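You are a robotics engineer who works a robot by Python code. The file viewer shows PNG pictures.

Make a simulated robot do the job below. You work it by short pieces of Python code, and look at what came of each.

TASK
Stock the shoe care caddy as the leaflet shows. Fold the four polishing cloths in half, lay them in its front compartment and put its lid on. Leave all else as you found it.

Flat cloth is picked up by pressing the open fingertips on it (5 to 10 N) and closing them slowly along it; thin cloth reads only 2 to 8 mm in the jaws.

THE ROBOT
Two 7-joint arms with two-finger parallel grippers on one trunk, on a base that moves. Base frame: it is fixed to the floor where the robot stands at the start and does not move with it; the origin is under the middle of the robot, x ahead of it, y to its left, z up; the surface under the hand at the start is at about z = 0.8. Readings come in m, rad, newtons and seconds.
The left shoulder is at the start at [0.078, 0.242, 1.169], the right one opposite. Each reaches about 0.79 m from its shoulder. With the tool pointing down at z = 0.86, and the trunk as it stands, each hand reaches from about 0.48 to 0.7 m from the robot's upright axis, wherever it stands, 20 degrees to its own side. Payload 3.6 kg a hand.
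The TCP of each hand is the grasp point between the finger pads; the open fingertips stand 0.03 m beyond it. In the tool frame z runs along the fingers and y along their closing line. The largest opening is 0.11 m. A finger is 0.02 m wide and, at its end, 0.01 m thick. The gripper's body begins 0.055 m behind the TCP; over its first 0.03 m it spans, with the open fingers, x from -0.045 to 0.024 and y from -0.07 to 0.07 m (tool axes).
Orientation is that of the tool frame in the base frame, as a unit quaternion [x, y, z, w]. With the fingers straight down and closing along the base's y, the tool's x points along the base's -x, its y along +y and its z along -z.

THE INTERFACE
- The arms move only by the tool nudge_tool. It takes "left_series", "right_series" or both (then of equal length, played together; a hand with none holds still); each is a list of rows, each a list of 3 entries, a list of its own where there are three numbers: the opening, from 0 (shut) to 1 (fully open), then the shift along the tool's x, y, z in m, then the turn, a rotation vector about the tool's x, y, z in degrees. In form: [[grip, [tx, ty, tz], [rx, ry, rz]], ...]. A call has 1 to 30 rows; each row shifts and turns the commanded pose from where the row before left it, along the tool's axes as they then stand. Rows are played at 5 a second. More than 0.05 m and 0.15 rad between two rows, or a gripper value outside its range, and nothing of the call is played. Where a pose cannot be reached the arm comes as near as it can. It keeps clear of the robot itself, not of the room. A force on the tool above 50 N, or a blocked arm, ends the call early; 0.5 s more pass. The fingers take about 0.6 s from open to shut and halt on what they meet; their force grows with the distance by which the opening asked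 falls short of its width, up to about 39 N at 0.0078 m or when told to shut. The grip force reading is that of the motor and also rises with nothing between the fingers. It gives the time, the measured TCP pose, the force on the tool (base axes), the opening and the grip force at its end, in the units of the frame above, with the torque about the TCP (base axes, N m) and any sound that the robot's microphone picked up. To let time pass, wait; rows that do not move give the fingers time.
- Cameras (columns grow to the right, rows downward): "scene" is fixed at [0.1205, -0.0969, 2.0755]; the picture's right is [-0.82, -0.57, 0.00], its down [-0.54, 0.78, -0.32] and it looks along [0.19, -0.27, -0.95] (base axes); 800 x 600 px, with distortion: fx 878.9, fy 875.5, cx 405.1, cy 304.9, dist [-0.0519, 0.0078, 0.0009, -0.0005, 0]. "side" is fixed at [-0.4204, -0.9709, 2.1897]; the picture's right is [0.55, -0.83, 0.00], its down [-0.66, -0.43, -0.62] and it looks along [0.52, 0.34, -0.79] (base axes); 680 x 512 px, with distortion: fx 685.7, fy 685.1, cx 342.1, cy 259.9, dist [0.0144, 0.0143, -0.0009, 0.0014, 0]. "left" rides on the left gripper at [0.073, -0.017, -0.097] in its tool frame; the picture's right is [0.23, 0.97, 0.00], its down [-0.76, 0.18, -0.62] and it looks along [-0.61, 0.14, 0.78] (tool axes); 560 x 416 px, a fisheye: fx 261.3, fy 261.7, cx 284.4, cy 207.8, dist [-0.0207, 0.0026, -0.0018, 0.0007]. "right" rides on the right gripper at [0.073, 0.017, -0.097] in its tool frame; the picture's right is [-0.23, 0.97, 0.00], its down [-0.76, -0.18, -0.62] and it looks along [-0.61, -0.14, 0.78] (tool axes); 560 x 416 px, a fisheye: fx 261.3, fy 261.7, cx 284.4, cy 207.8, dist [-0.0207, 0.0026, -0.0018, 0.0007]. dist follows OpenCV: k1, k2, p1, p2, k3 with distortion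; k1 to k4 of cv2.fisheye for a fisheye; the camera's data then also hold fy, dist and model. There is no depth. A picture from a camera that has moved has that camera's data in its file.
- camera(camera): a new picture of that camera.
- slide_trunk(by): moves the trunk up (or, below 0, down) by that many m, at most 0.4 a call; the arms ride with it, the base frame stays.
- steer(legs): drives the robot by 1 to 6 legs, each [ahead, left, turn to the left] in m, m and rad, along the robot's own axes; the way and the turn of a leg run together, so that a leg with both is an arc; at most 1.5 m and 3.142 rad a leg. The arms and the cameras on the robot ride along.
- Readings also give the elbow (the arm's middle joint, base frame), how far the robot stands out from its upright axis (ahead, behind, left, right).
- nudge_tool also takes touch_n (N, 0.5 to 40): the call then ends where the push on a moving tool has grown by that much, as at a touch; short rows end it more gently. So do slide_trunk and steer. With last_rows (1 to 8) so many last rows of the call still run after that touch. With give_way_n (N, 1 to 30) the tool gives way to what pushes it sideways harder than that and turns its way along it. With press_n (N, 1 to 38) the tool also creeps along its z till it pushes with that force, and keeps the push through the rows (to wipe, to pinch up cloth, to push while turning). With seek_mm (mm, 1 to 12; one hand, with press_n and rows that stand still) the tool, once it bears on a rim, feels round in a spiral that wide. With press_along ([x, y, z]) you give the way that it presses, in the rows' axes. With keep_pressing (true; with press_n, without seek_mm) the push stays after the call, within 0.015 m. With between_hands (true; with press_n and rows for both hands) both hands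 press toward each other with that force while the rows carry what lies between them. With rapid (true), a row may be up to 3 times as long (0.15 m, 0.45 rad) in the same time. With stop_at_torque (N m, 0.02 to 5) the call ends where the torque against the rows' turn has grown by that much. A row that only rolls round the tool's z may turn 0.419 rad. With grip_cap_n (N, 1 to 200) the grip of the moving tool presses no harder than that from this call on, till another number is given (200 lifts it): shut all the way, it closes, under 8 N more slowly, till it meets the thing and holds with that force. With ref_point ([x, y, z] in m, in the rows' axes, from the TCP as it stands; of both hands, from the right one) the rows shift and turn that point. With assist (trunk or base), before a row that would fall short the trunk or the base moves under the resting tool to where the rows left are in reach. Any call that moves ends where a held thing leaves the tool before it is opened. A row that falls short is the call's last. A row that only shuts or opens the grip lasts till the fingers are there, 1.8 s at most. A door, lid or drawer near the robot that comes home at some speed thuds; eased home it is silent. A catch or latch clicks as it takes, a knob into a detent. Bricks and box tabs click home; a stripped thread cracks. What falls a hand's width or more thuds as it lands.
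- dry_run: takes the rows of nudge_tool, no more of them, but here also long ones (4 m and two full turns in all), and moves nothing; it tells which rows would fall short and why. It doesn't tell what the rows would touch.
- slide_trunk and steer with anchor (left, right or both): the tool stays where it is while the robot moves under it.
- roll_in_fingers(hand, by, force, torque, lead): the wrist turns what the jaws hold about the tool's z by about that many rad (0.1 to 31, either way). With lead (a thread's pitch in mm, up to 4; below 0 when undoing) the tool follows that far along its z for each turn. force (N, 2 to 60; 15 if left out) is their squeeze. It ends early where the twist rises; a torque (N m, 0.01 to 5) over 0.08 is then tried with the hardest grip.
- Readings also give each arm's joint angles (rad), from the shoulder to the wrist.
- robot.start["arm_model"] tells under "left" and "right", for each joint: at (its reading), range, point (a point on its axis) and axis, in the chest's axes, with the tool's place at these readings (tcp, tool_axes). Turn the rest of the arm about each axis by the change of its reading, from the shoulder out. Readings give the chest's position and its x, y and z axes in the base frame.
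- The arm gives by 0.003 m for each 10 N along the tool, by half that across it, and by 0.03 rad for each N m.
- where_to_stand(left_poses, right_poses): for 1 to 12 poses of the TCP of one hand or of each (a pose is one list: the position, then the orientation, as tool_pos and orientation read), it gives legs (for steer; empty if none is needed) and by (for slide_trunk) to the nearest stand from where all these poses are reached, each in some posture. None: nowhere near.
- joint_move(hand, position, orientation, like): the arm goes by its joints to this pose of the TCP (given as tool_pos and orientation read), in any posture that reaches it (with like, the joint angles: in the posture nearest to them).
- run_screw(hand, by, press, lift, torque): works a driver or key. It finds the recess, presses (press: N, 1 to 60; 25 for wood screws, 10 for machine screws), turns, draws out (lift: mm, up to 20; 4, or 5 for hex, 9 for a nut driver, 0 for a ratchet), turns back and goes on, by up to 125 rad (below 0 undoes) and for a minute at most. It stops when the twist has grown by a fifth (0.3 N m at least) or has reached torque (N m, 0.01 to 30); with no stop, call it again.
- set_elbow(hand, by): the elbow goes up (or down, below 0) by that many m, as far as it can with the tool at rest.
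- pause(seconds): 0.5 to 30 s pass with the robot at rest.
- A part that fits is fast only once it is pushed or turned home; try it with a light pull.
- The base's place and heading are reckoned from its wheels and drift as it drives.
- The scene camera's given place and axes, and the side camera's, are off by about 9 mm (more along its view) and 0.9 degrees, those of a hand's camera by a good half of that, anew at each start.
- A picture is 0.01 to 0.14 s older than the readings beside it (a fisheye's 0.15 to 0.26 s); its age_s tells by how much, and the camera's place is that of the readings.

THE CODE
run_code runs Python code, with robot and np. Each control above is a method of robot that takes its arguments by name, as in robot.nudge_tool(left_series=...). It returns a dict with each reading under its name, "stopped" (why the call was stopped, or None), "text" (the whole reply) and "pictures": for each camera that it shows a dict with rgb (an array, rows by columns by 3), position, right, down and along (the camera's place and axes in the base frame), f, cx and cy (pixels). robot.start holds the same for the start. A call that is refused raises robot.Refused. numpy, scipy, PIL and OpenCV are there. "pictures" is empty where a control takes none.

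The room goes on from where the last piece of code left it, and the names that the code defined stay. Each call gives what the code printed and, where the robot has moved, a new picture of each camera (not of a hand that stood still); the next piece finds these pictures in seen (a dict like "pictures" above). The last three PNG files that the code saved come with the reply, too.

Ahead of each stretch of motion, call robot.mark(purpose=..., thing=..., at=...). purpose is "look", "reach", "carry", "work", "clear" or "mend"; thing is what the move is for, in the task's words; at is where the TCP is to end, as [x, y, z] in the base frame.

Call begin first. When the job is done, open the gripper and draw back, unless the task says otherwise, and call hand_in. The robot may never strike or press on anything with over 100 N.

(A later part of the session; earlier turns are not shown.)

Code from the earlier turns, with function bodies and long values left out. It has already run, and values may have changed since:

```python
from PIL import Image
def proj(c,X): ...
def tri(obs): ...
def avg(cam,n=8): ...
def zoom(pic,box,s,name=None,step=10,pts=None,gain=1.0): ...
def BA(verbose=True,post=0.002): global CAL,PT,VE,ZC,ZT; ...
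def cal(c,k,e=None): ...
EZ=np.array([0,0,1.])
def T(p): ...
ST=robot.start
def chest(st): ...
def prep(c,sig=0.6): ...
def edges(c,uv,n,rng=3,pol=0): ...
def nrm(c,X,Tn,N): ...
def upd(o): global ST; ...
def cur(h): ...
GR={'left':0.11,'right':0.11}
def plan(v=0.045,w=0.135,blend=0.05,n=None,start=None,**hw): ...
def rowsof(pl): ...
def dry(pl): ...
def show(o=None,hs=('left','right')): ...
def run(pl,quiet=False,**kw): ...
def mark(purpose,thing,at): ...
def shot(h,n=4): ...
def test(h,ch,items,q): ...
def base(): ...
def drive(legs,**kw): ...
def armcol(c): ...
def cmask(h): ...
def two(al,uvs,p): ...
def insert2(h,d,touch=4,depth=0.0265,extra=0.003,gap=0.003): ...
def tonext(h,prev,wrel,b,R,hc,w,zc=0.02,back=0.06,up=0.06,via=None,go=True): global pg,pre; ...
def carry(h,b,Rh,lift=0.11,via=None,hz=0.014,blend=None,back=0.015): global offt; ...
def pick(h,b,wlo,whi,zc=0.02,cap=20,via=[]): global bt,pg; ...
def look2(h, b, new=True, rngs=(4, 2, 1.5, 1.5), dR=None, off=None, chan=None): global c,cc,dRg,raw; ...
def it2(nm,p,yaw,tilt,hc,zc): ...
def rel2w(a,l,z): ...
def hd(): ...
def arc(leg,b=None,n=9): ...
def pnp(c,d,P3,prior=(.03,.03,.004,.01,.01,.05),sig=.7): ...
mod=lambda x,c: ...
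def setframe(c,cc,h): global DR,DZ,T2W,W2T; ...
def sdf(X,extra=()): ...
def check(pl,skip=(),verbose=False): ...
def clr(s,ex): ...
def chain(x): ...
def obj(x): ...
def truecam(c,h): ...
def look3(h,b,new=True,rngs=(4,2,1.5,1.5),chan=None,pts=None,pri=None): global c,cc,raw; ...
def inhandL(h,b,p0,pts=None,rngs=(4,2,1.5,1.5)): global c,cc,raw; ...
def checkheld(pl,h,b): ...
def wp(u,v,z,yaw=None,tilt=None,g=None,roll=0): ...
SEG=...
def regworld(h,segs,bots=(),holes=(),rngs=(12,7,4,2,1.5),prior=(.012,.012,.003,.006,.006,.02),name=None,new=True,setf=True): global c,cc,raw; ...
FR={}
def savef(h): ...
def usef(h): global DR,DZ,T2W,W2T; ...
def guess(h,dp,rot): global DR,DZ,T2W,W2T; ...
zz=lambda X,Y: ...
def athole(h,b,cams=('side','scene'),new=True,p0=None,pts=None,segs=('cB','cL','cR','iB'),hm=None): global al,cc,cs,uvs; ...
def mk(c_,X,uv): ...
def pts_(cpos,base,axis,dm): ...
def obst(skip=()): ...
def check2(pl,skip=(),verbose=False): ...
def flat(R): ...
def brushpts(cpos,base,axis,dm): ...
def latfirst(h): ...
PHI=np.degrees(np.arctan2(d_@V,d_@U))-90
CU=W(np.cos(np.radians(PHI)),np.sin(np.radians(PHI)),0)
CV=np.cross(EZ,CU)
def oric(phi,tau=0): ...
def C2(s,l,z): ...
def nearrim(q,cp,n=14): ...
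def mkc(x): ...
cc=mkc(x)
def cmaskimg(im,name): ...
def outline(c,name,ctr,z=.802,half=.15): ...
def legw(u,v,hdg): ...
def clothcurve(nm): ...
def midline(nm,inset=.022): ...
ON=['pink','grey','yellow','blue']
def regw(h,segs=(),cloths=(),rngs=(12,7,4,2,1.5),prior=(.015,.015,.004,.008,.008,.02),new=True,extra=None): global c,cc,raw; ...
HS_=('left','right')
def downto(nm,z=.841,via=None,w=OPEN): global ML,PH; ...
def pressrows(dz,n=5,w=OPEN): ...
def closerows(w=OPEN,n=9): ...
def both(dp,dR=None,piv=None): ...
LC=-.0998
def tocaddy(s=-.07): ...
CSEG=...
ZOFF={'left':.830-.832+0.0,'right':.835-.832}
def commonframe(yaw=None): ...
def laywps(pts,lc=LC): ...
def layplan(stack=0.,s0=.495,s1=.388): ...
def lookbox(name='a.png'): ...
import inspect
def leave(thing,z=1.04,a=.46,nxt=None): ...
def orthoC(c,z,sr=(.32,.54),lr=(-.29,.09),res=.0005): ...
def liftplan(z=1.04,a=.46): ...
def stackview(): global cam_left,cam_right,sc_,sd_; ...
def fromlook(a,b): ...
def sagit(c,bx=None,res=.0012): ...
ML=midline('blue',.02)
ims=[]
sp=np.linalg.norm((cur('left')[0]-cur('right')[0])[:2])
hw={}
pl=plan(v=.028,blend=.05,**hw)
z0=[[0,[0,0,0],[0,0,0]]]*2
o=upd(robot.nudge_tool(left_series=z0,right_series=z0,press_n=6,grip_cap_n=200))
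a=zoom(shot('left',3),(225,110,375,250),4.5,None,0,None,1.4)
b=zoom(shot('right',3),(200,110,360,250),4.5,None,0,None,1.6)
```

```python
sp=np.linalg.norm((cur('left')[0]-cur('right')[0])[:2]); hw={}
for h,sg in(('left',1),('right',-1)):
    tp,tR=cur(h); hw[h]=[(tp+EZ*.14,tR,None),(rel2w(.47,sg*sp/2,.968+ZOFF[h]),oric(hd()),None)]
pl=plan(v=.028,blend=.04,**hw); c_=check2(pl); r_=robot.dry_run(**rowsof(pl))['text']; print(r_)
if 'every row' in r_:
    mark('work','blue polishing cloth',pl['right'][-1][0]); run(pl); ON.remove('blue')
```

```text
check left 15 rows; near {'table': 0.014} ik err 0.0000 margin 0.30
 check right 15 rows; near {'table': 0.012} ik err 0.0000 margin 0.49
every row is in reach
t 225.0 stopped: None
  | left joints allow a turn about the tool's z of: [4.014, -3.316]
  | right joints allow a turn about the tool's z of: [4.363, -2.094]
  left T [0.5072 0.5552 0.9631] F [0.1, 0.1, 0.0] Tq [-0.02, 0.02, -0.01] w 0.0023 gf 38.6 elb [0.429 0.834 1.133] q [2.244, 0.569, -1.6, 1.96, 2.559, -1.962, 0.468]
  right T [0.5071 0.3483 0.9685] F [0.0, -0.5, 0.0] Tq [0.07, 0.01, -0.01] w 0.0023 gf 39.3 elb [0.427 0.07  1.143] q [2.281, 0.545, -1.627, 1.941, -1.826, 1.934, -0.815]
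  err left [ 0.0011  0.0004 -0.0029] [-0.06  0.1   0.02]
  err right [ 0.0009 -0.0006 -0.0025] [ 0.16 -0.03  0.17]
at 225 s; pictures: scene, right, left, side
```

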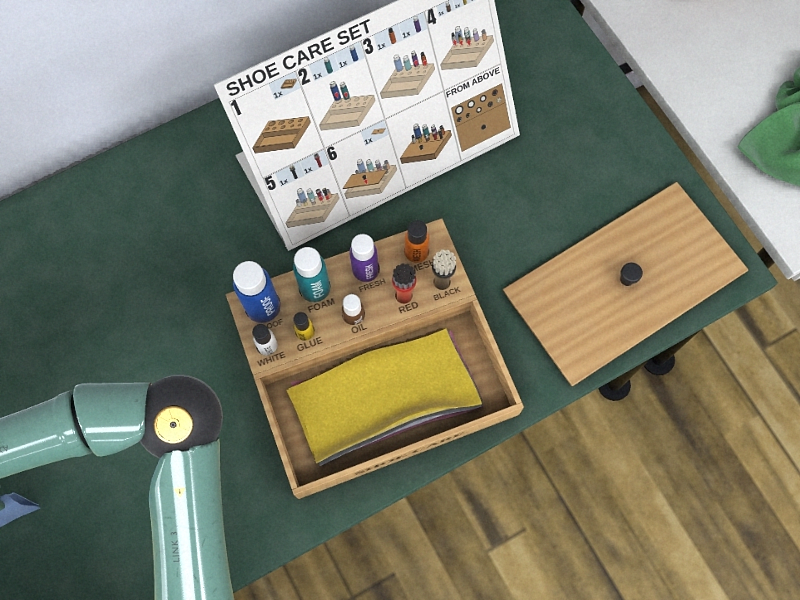

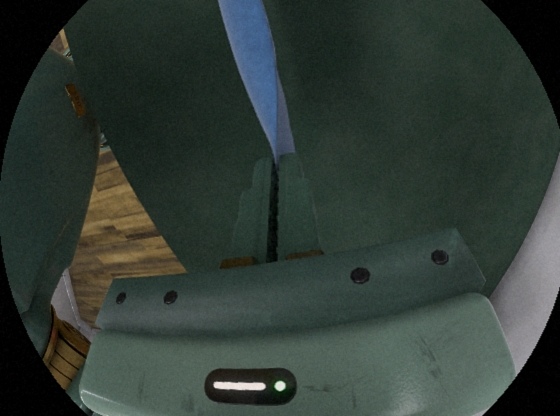

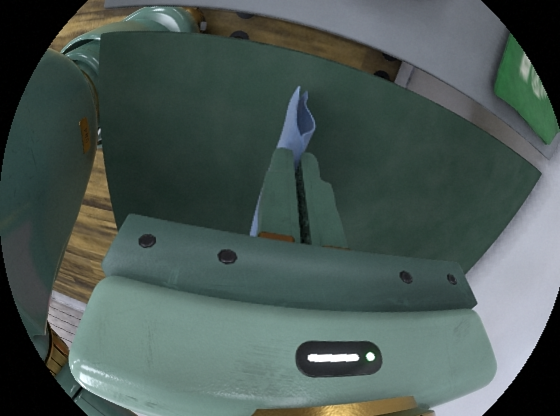

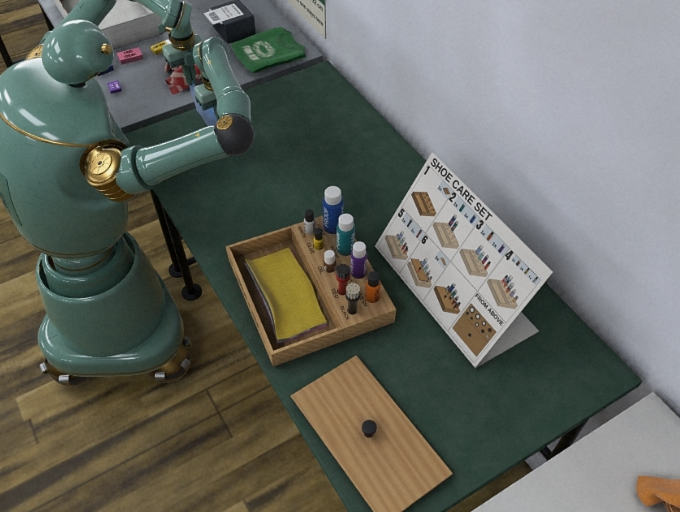

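```python
mark('carry','blue polishing cloth',C2(.38,LC-.105,.868))
o=upd(robot.slide_trunk(by=.135)); show(o); print(o['chest position'])
if not o['stopped']:
    leg=tocaddy(); drive([leg]); ims=[]
    for h in HS_: usef(h); ims.append(regw(h,CSEG,ON)); globals()['cam_'+h]=cc
    Image.fromarray(np.vstack(ims)).save('a.png'); CF=commonframe(-.5)
```

```text
t 227.3 stopped: None
  left T [0.5071 0.5551 1.0971] F [0.0, -0.2, -0.2] Tq [0.01, 0.0, -0.01] w 0.0023 gf 39.3 elb [0.382 0.818 1.279] q [2.124, 0.51, -1.707, 1.756, 2.529, -1.901, 0.264]
  right T [0.5078 0.3482 1.103 ] F [0.0, -0.7, 0.5] Tq [0.09, 0.0, -0.02] w 0.0023 gf 39.1 elb [0.379 0.088 1.288] q [2.154, 0.482, -1.733, 1.726, -1.792, 1.888, -0.972]
[0.2772, 0.3667, 1.1753]
[-0.07950647956389814, -0.5532461921819704, -0.15410827453094428] [[ 0.036  0.452  0.039]
 [ 0.014  0.314 -2.169]
 [-0.014  0.177 -4.376]
 [-0.047  0.041 -6.584]
 [-0.085 -0.093 -8.791]]
t 231.1 stopped: None
  left T [ 0.4002 -0.0665  1.0982] F [0.0, 0.0, -0.1] Tq [-0.01, 0.01, 0.04] w 0.0023 gf 39.4 elb [0.315 0.21  1.279] q [2.126, 0.51, -1.707, 1.754, 2.531, -1.901, 0.264]
  right T [ 0.3703 -0.2708  1.1035] F [-0.1, -0.7, 0.3] Tq [0.11, -0.03, 0.02] w 0.0023 gf 38.9 elb [ 0.206 -0.511  1.288] q [2.154, 0.48, -1.733, 1.726, -1.794, 1.888, -0.972]
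 base [-0.0812 -0.1035  0.    ] -8.56 [-0.0667, -0.0912, 1.1755] [0.53, 0.29, 0.44, 0.42]
 reg left step [ 0.0155 -0.005  -0.003 ] med 0.11 154 | true TCP [ 0.4148 -0.0593  1.1007] true-told [0.0146 0.0073 0.0025] DR [1.27 0.93 0.68] base [-0.0661 -0.102 ]
 reg right step [ 0.0045  0.0038 -0.0011] med 0.18 133 | true TCP [ 0.3831 -0.2656  1.1029] true-told [ 0.0128  0.0053 -0.0006] DR [-0.3   1.34  1.  ] base [-0.0712 -0.1061]
 spacing 0.2065 mid s,l 0.4178 -0.1047 yaw -0.5
at 231 s; pictures: scene, right, left, side, a.png
```

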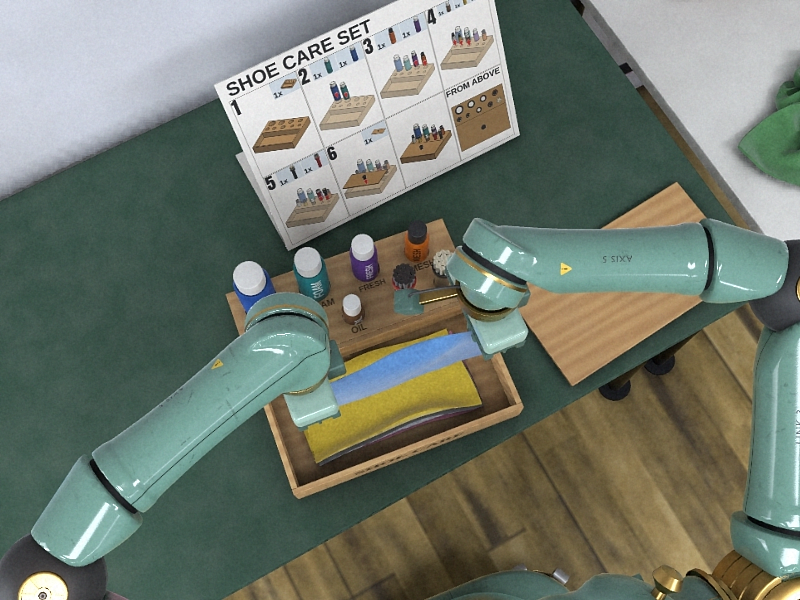

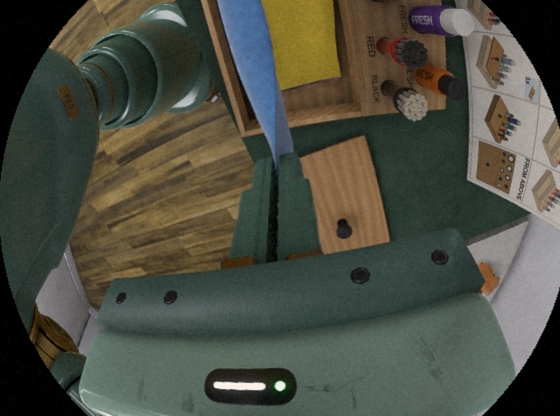

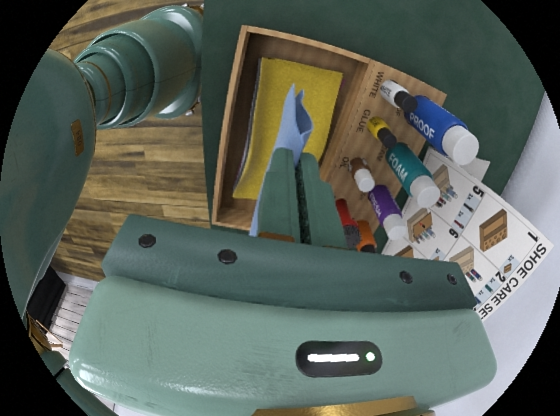

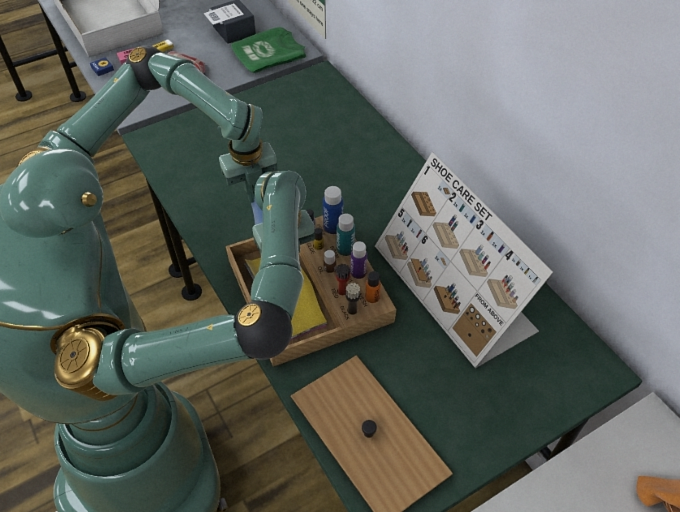

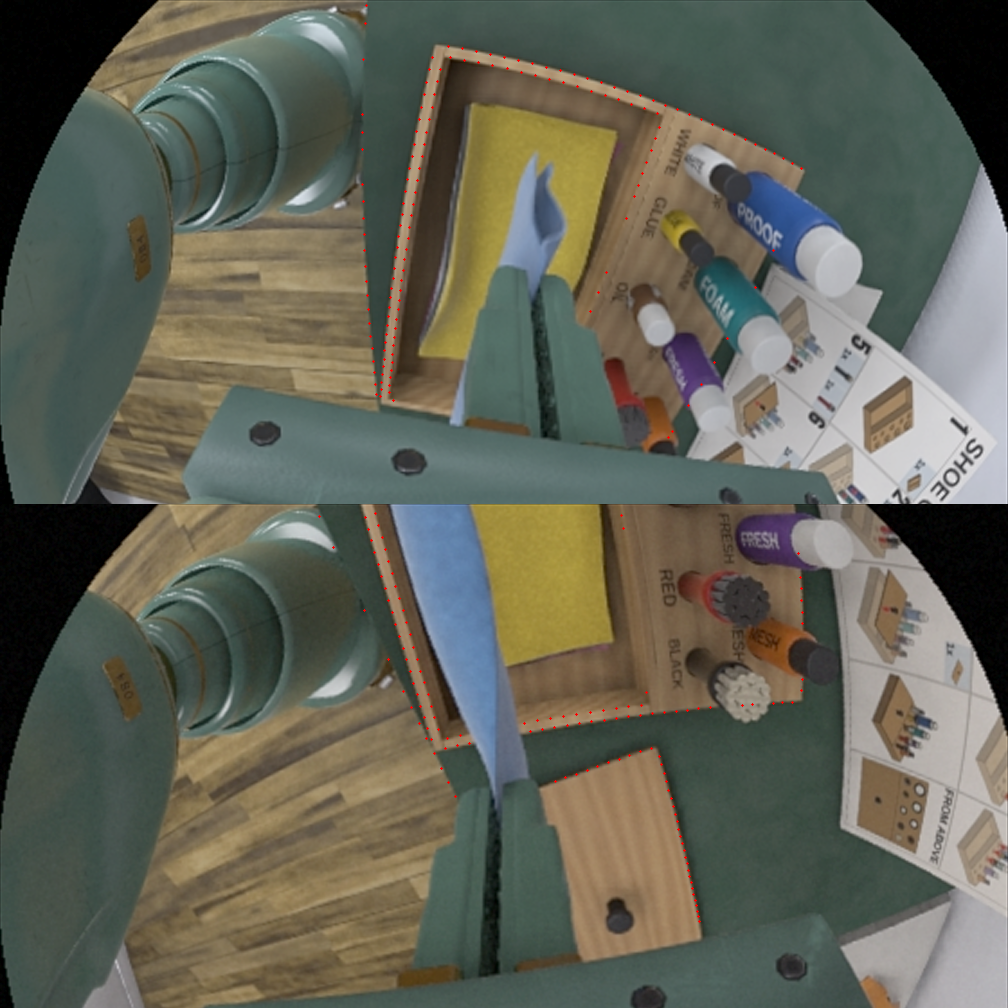

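```python
CF=(CF[0],CF[1],.2095)
A=laywps([(.468,.165,14,None),(.489,.127,18,None)]); pa=plan(v=.025,blend=.03,**A)
B=laywps([(.381,.029,18,None)]); pb=plan(v=.016,start={h:pa[h][-1] for h in HS_},**B)
pl={h:pa[h]+pb[h] for h in HS_}; c_=check2(pl); dry(pl)
for h in HS_:
    usef(h); p,R,g=pl[h][-1]; f=T2W(p+R[:,2]*.03); print(h,'tip end s,l,z',round(f@CU,4),round(f@CV,4),round(f[2],4))
```

```text
check left 19 rows; near {'table': 0.028} ik err 0.0000 margin 0.37
 check right 19 rows; near {'table': 0.03, 'RED': 0.03, 'BLACK': 0.029} ik err 0.0000 margin 0.33
every row is in reach
left tip end s,l,z 0.3807 0.0053 0.8375
right tip end s,l,z 0.3811 -0.2066 0.8394
at 231 s; pictures: scene, side
```

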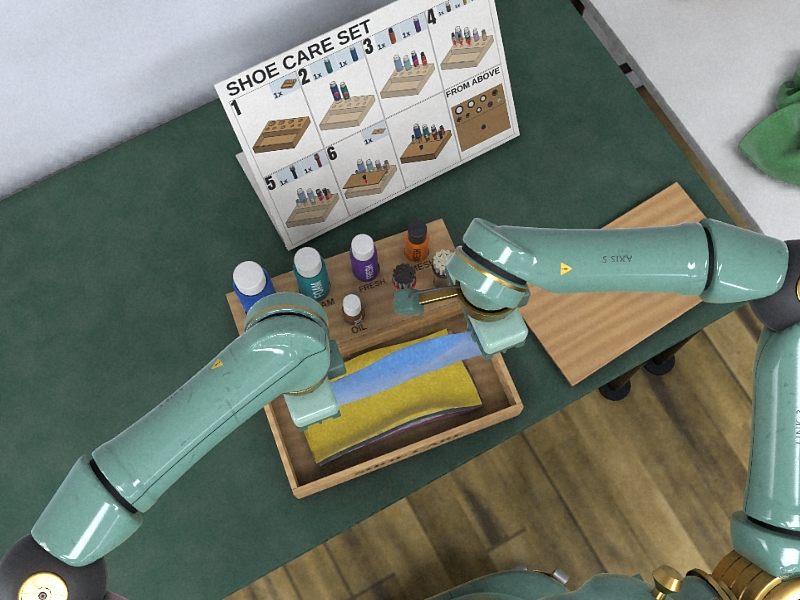

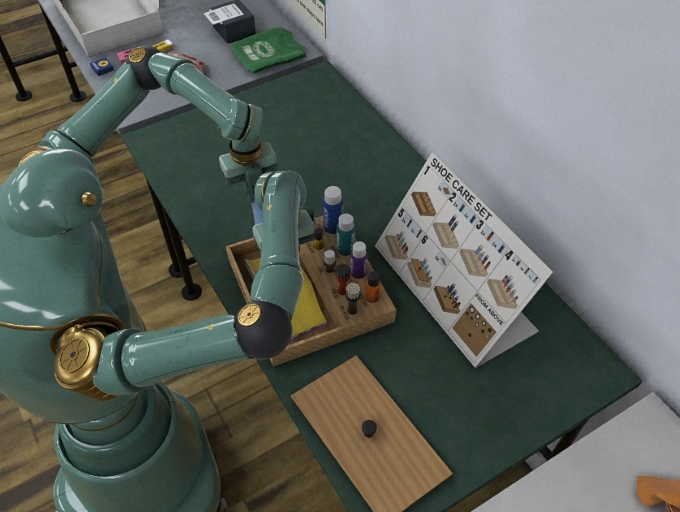

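```python
mark('carry','blue polishing cloth',pl['right'][-1][0]); run(pl); lookbox()
```

```text
t 235.7 stopped: None
  | left joints allow a turn about the tool's z of: [3.665, -2.443]
  | right joints allow a turn about the tool's z of: [3.491, -3.316]
  left T [ 0.3537 -0.0549  0.8639] F [-0.9, -1.1, 0.5] Tq [-0.01, 0.07, -0.01] w 0.0023 gf 38.6 elb [0.325 0.228 1.129] q [1.606, 0.574, -1.897, 2.147, 1.414, -1.6, 0.628]
  right T [ 0.3252 -0.2623  0.8684] F [0.9, 1.1, 0.4] Tq [0.06, 0.0, 0.02] w 0.0023 gf 38.5 elb [ 0.225 -0.52   1.157] q [1.717, 0.494, -1.997, 2.122, -2.58, 1.494, -0.236]
  err left [-0.0003 -0.001   0.0004] [ 0.04  0.01 -0.22]
  err right [-0.0012 -0.0007 -0.0001] [-0.13  0.07 -0.14]
at 236 s; pictures: scene, right, left, side, a.png
```

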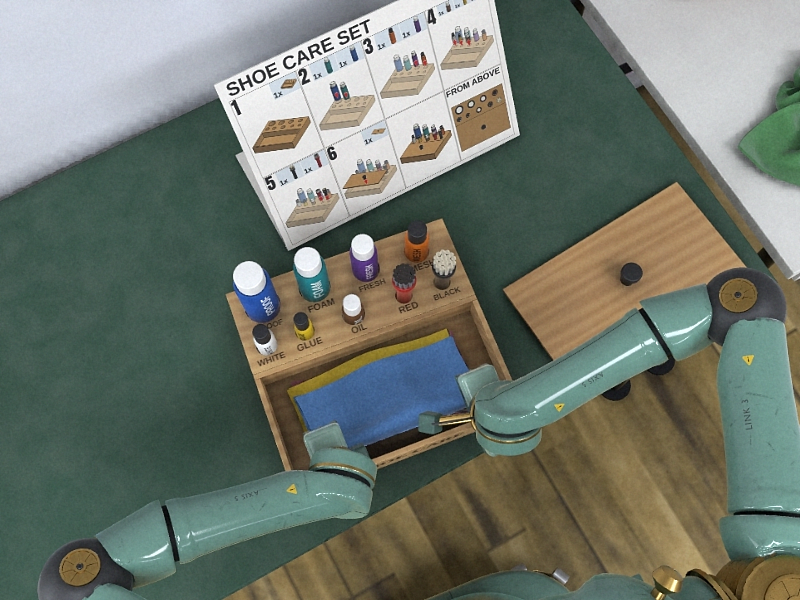

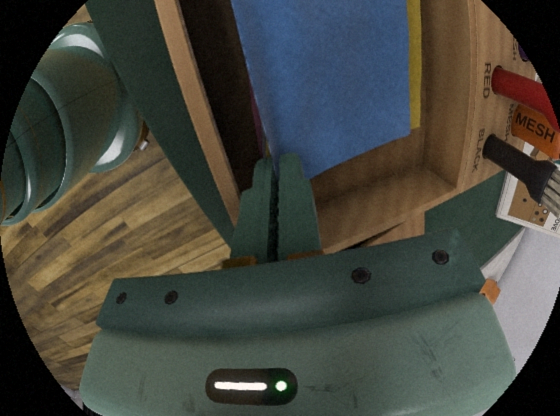

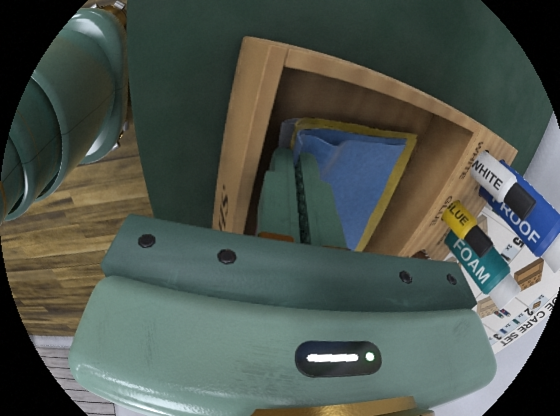

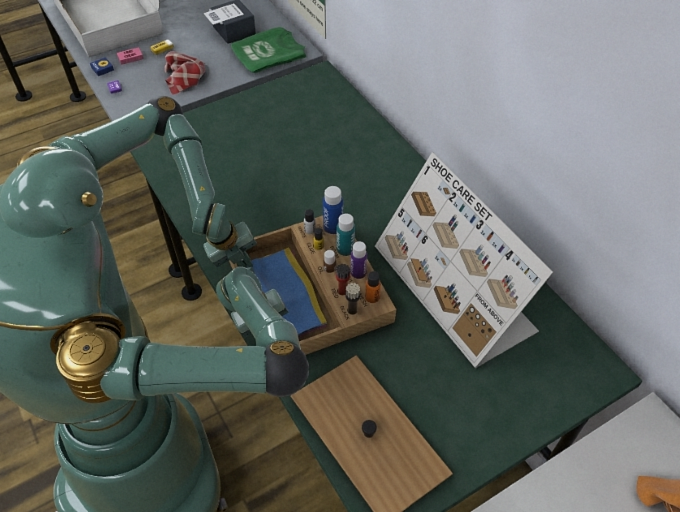

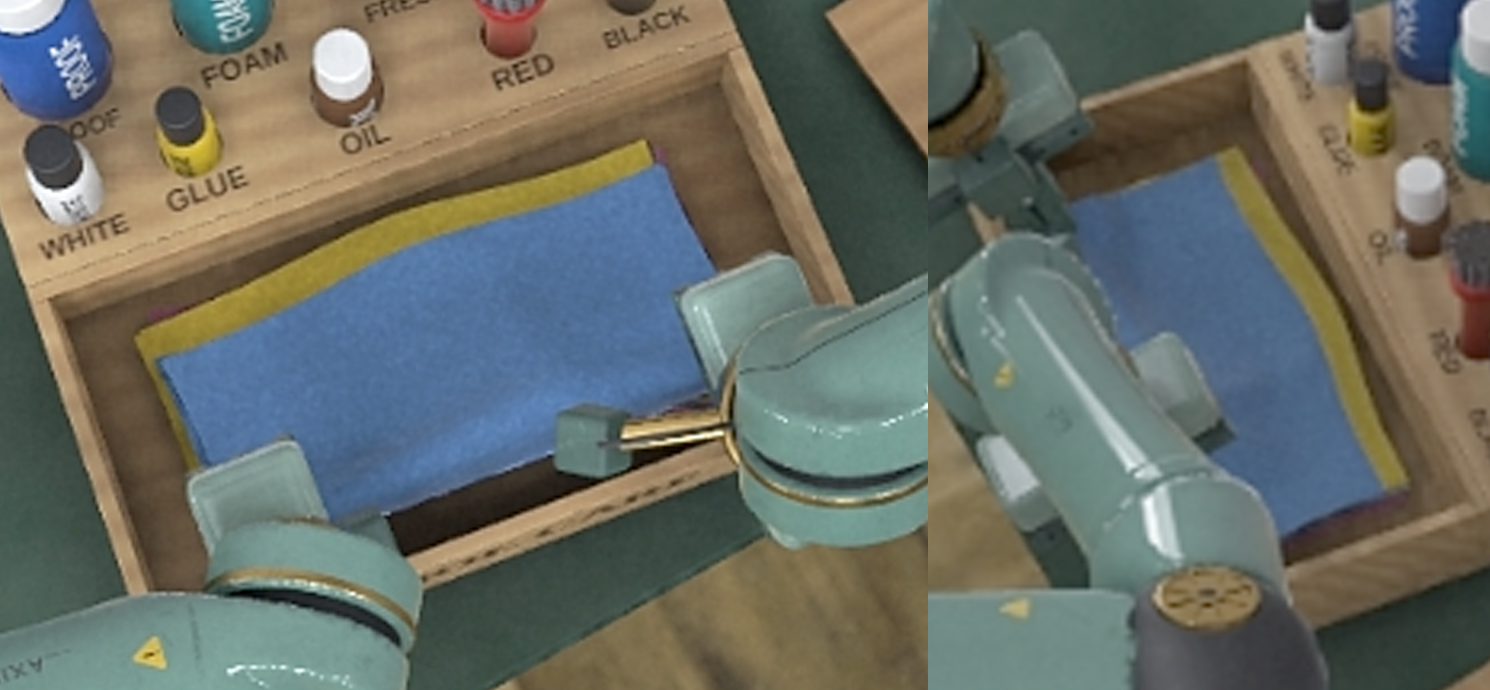

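```python
FRsave=dict(FR); ims=[]
for h in HS_:
    usef(h); ims.append(regw(h,CSEG,ON)); globals()['cam_'+h]=cc; tp,tR=cur(h); f=T2W(tp+tR[:,2]*.03); print(h,'tip s,l,z',round(f@CU,4),round(f@CV,4),round(f[2],4))
a=zoom(cam_left,(205,90,425,260),3.5,None,0,None,1.6); b=zoom(cam_right,(170,90,390,260),3.5,None,0,None,1.8)
Image.fromarray(np.hstack([a,b])).save('a.png')
```

```text
reg left step [ 0.0016  0.     -0.0004] med 0.23 69 | true TCP [ 0.3702 -0.0481  0.8662] true-told [0.0165 0.0067 0.0023] DR [1.15 0.98 0.97] base [-0.0638 -0.1042]
left tip s,l,z 0.3826 0.0046 0.8376
 reg right step [-0.0005 -0.0075 -0.0057] med 0.32 56 | true TCP [ 0.3376 -0.265   0.8619] true-told [ 0.0125 -0.0028 -0.0065] DR [-0.26  1.05  0.95] base [-0.0713 -0.1131]
right tip s,l,z 0.3808 -0.2148 0.8334
at 236 s; pictures: a.png
```

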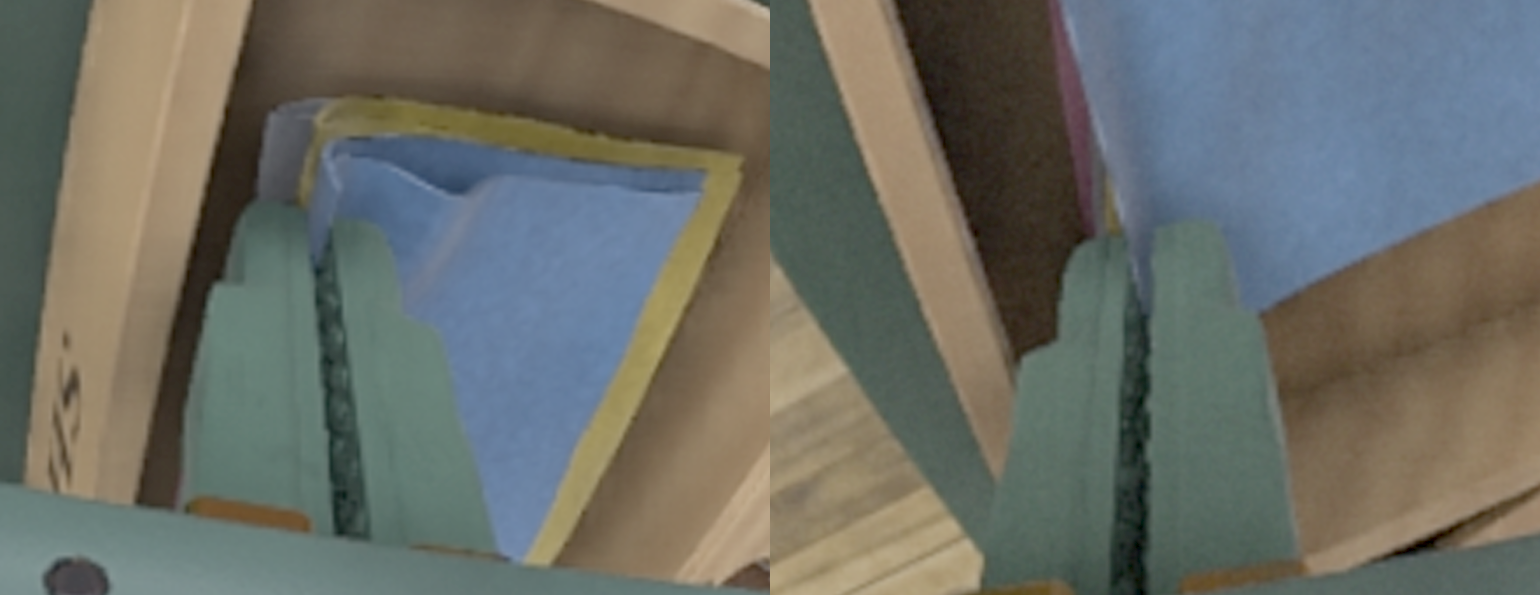

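```python
FR.update(FRsave); KN=PT['knobT']; print(KN if np.ndim(KN)==1 else None, T(KN)); LY=3.7
hw={}
usef('left'); tp,tR=cur('left'); hw['left']=[(tp-tR[:,2]*.06,tR,.016),(W2T(C2(.40,.16,.97)),DR.T@oric(PHI),.05)]
usef('right'); tp,tR=cur('right'); hw['right']=[(tp-tR[:,2]*.075,tR,.016),(W2T(KN+EZ*.095),DR.T@oric(LY),.06)]
st={h:(*cur(h),.016) for h in HS_}; pl=plan(v=.038,blend=.03,start=st,**hw); pl={h:[st[h],st[h]]+pl[h] for h in HS_}
print(check2(pl)); dry(pl)
usef('right'); test('right',chest(ST),[('hover',W2T(KN+EZ*.095),oric(LY)),('grasp',W2T(KN+EZ*.003),oric(LY)),('lift',W2T(KN+EZ*.08),oric(LY)),('over',W2T(C2(.4275,LC,.92)),oric(PHI)),('set',W2T(C2(.4275,LC,.885)),oric(PHI))],ST['right_joint angles'])
for h in HS_: usef(h); print(h,[ (round(T2W(p+R[:,2]*.03)@CU,3),round(T2W(p+R[:,2]*.03)@CV,3),round(T2W(p+R[:,2]*.03)[2],3)) for p,R,g in pl[h]])
```

```text
[ 0.1188 -0.6817  0.8403] [ 0.3954 -0.5679  0.8403]
 check left 14 rows; near {'table': 0.029} ik err 0.0000 margin 0.24
 check right 14 rows; near {'table': 0.03} ik err 0.0000 margin 0.25
0.029
every row is in reach
hover    e 0.0000 mg 0.69 [ 1.84  1.05 -1.88  1.53 -1.99  1.63 -1.81] elb [ 0.1  -0.63  1.18] d 0.473
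grasp    e 0.0000 mg 0.79 [ 1.57  1.   -1.78  1.43 -2.03  1.44 -1.75] elb [ 0.11 -0.63  1.14] d 0.491
lift     e 0.0000 mg 0.80 [ 1.72  1.05 -1.76  1.52 -2.06  1.65 -1.81] elb [ 0.1  -0.63  1.17] d 0.475
over     e 0.0000 mg 0.55 [ 1.72  0.15 -1.75  1.49 -2.07  1.66 -0.74] elb [ 0.27 -0.42  1.16] d 0.481
set      e 0.0000 mg 0.53 [ 1.68  0.13 -1.82  1.46 -2.05  1.56 -0.7 ] elb [ 0.27 -0.41  1.15] d 0.486
left [(np.float64(0.381), np.float64(0.004), np.float64(0.838)), (np.float64(0.381), np.float64(0.004), np.float64(0.838)), (np.float64(0.378), np.float64(0.004), np.float64(0.846)), (np.float64(0.373), np.float64(0.004), np.float64(0.863)), (np.float64(0.367), np.float64(0.007), np.float64(0.883)), (np.float64(0.367), np.float64(0.021), np.float64(0.899)), (np.float64(0.371), np.float64(0.041), np.float64(0.905)), (np.float64(0.376), np.float64(0.06), np.float64(0.911)), (np.float64(0.381), np.float64(0.08), np.float64(0.917)), (np.float64(0.386), np.float64(0.1), np.float64(0.923)), (np.float64(0.391), np.float64(0.12), np.float64(0.928)), (np.float64(0.396), np.float64(0.14), np.float64(0.934)), (np.float64(0.399), np.float64(0.153), np.float64(0.938)), (np.float64(0.401), np.float64(0.16), np.float64(0.94))]
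right [(np.float64(0.38), np.float64(-0.208), np.float64(0.839)), (np.float64(0.38), np.float64(-0.208), np.float64(0.839)), (np.float64(0.375), np.float64(-0.208), np.float64(0.854)), (np.float64(0.366), np.float64(-0.208), np.float64(0.882)), (np.float64(0.365), np.float64(-0.227), np.float64(0.909)), (np.float64(0.378), np.float64(-0.262), np.float64(0.909)), (np.float64(0.391), np.float64(-0.297), np.float64(0.909)), (np.float64(0.405), np.float64(-0.332), np.float64(0.908)), (np.float64(0.418), np.float64(-0.367), np.float64(0.907)), (np.float64(0.432), np.float64(-0.401), np.float64(0.907)), (np.float64(0.445), np.float64(-0.436), np.float64(0.906)), (np.float64(0.458), np.float64(-0.471), np.float64(0.906)), (np.float64(0.467), np.float64(-0.495), np.float64(0.905)), (np.float64(0.472), np.float64(-0.506), np.float64(0.905))]
at 236 s; pictures: scene, side
```

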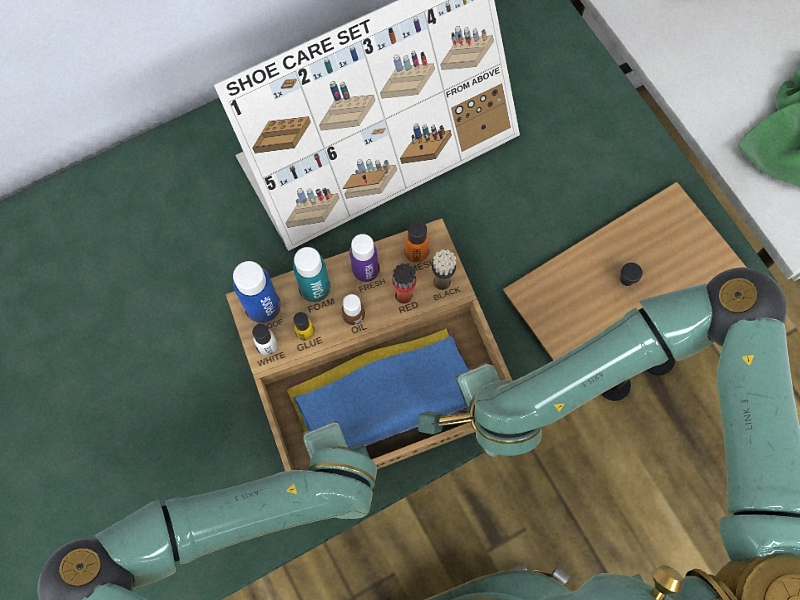

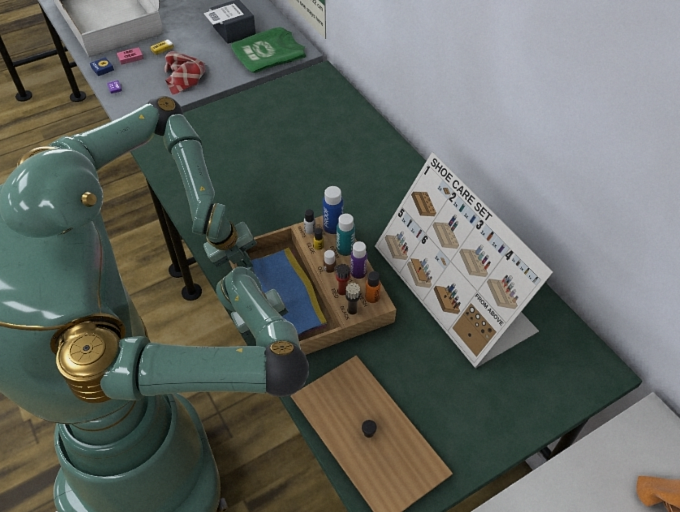

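```python
mark('clear','blue polishing cloth',pl['right'][3][0]); run({h:pl[h][:2] for h in HS_},quiet=True)
mark('reach','lid',pl['right'][-1][0]); run({h:pl[h][2:] for h in HS_})
usef('left'); regw('left',CSEG,ON); cam_left=cc
usef('right'); print([k for k in SEG]); im=regw('right',['lid0','lid1','lid2','lid3','tabF','cR','cF'],ON); cam_right=cc
Image.fromarray(im).save('b.png'); lookbox()
```

```text
t 239.4 stopped: None
  | left joints allow a turn about the tool's z of: [3.491, -3.316]
  | right joints allow a turn about the tool's z of: [4.887, -1.222]
  left T [0.4051 0.0946 0.9672] F [0.0, 0.1, 0.1] Tq [-0.02, -0.01, 0.0] w 0.0483 gf 0.1 elb [0.254 0.345 1.19 ] q [1.854, 1.023, -1.772, 2.025, 2.096, -1.726, -0.042]
  right T [ 0.378  -0.5733  0.9367] F [-0.1, 0.0, 0.2] Tq [-0.01, -0.02, -0.01] w 0.0584 gf 0.1 elb [ 0.099 -0.633  1.2  ] q [1.953, 1.038, -2.04, 1.539, -1.876, 1.517, -1.763]
  err left [-0.0007 -0.0002 -0.0003] [ 0.08 -0.23  0.35]
  err right [0.0007 0.     0.0008] [ 0.16 -0.15  0.24]
 reg left step [-0.0086  0.0124  0.0078] med 0.16 36 | true TCP [0.411  0.1151 0.9772] true-told [0.0058 0.0205 0.01  ] DR [ 1.24 -0.31  0.46] base [-0.0738 -0.0869]
['lfL', 'lfR', 'lfT', 'lfB', 'foot', 'tabB', 'cB', 'cL', 'cR', 'cF', 'iB', 'tabF', 'lid0', 'lid1', 'lid2', 'lid3', 'iR', 'iL', 'iF']
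 reg right step [-0.0078  0.0566 -0.0035] med 0.1 51 | true TCP [ 0.3886 -0.5112  0.9325] true-told [ 0.0106  0.0622 -0.0042] DR [-0.21  1.29  1.24] base [-0.0808 -0.0515]
at 239 s; pictures: scene, right, left, side, b.png, a.png
```

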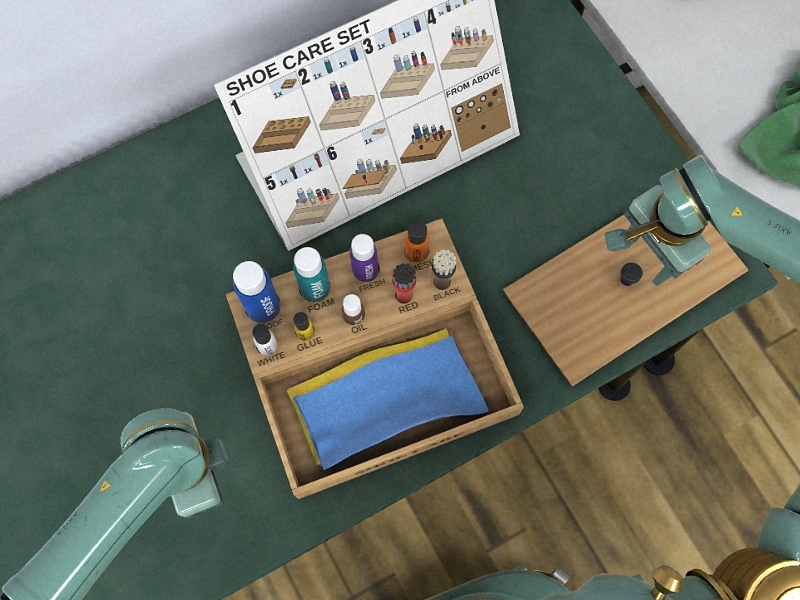

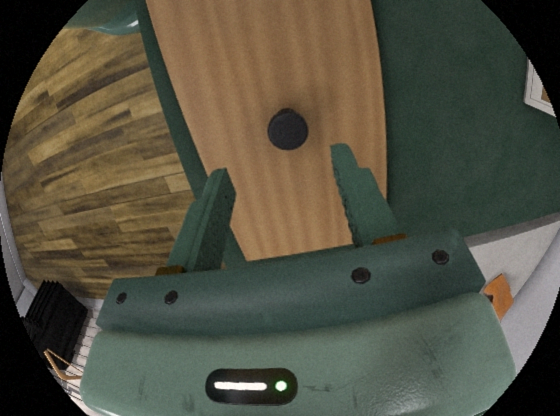

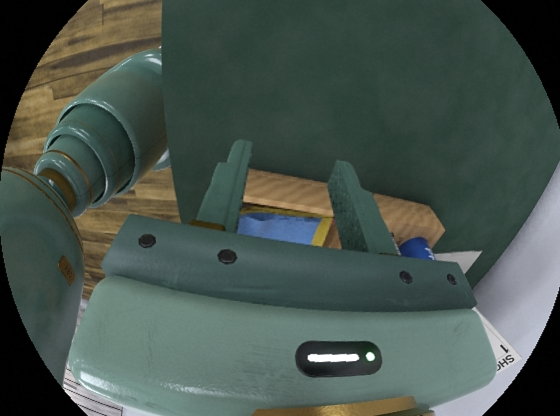

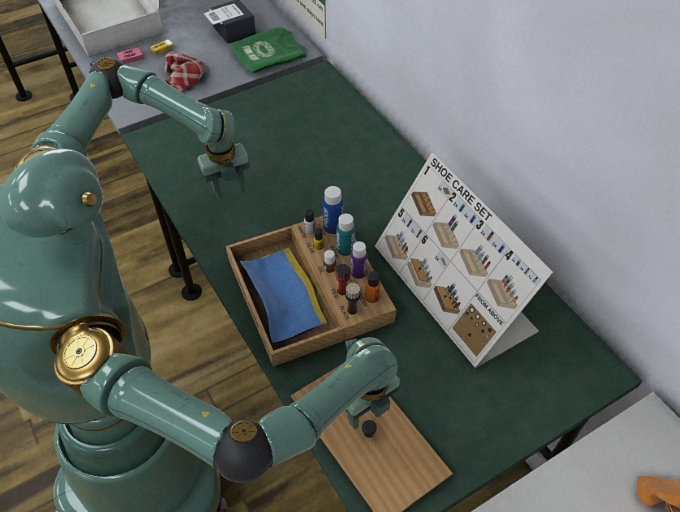

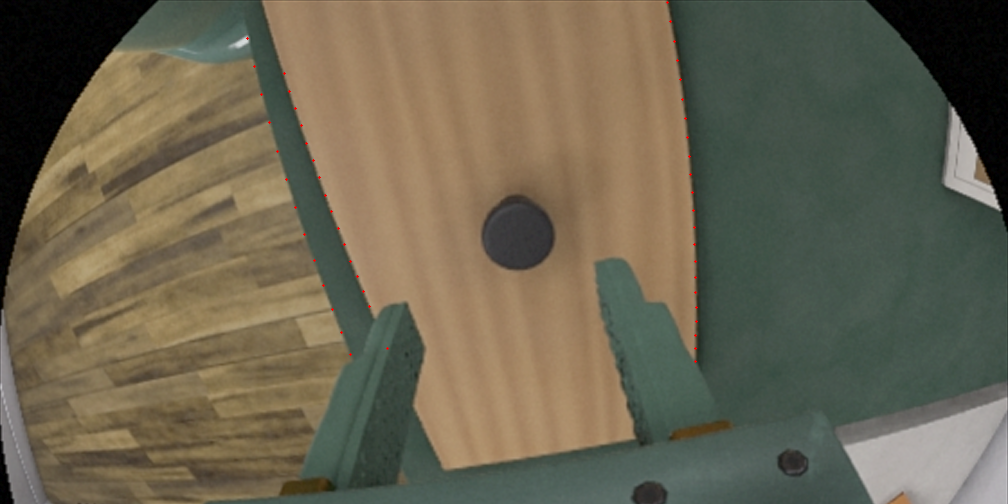

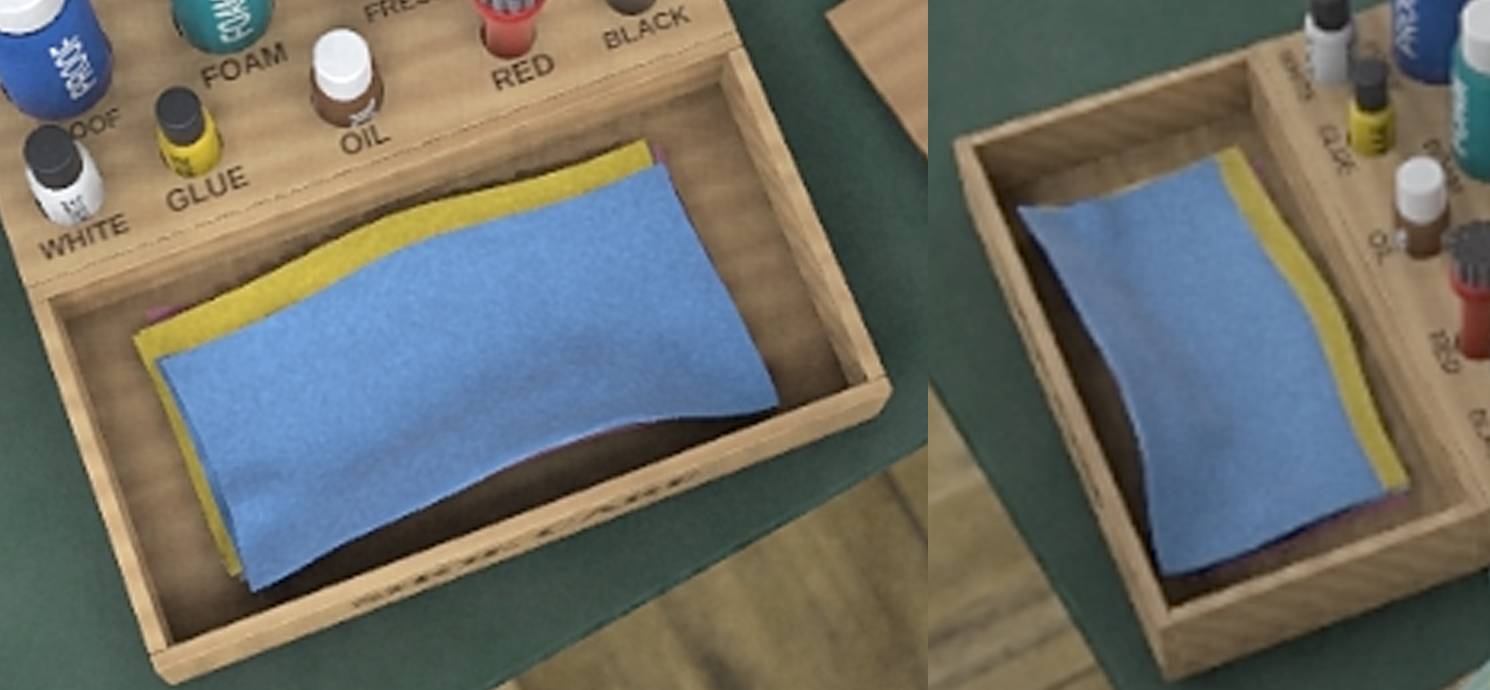

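```python
FR.update(FRsave)
sd_=cal(avg('side',4),'side'); sc_=cal(avg('scene',4),'scene')
for nm,a,b in[('FL',(253,592),(1018,205)),('FR',(778,405),(1162,573)),('BR',(664,164),(1384,490)),('BL',(160,358),(1217,157))]:
    p,q=fromlook(a,b); X,r=tri([(sc_,np.array(p)),(sd_,np.array(q))]); print(nm,round(X@CU,4),round(X@CV,4),round(X[2],4),r)
Image.fromarray(np.vstack([np.hstack([orthoC(sc_,z),orthoC(sd_,z)]) for z in(.835,.845)])).save('a.png')
usef('right'); raw=shot('right',6); c=cal(raw,'right'); c0=truecam(c,'right')
a=zoom(c0,(255,95,320,160),10,None,5,proj(c0,KN[None]),1.8); k1=proj(sc_,KN[None])[0]; k2=proj(sd_,KN[None])[0]
b=zoom(sc_,(k1[0]-20,k1[1]-20,k1[0]+20,k1[1]+20),10,None,5,[k1],1.8); d_=zoom(sd_,(k2[0]-20,k2[1]-20,k2[0]+20,k2[1]+20),10,None,5,[k2],1.8)
im=np.zeros((800,1050,3),np.uint8); im[:650,:650]=a; im[:400,650:]=b[:400,:400]; im[400:,650:]=d_[:400,:400]; Image.fromarray(im).save('b.png')
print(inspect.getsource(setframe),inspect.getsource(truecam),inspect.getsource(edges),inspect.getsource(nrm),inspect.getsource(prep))
```

```text
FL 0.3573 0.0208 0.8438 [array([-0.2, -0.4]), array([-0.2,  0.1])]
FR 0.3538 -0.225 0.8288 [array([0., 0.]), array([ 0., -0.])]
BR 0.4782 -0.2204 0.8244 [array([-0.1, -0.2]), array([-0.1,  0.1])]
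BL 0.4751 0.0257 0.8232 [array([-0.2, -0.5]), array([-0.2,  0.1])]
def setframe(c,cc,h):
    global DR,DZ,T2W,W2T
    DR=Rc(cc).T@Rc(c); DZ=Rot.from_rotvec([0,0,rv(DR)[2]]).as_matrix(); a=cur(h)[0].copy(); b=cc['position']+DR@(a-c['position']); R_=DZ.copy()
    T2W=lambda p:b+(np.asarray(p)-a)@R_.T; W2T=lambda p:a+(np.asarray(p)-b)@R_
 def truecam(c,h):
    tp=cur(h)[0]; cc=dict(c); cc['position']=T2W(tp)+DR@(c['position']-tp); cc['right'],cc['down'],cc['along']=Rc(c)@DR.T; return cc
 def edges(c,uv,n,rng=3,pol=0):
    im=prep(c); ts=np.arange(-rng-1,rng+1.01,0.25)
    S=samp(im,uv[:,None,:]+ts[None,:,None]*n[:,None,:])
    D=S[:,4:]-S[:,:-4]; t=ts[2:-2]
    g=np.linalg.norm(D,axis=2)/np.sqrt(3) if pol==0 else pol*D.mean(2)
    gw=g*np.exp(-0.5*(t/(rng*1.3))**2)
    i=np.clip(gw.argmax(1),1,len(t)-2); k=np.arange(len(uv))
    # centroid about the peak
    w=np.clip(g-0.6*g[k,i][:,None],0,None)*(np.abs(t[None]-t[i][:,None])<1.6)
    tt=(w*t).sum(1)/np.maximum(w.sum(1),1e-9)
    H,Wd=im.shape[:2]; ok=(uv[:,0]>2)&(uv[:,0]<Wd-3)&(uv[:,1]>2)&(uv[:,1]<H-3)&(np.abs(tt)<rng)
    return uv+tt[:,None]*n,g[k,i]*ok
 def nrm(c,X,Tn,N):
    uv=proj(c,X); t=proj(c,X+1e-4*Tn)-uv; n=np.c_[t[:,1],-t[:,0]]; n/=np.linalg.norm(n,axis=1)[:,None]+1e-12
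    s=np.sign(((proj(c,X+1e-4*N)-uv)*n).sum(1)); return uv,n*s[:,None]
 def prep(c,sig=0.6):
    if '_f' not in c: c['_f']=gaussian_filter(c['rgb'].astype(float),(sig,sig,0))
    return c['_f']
at 239 s; pictures: a.png, b.png
```

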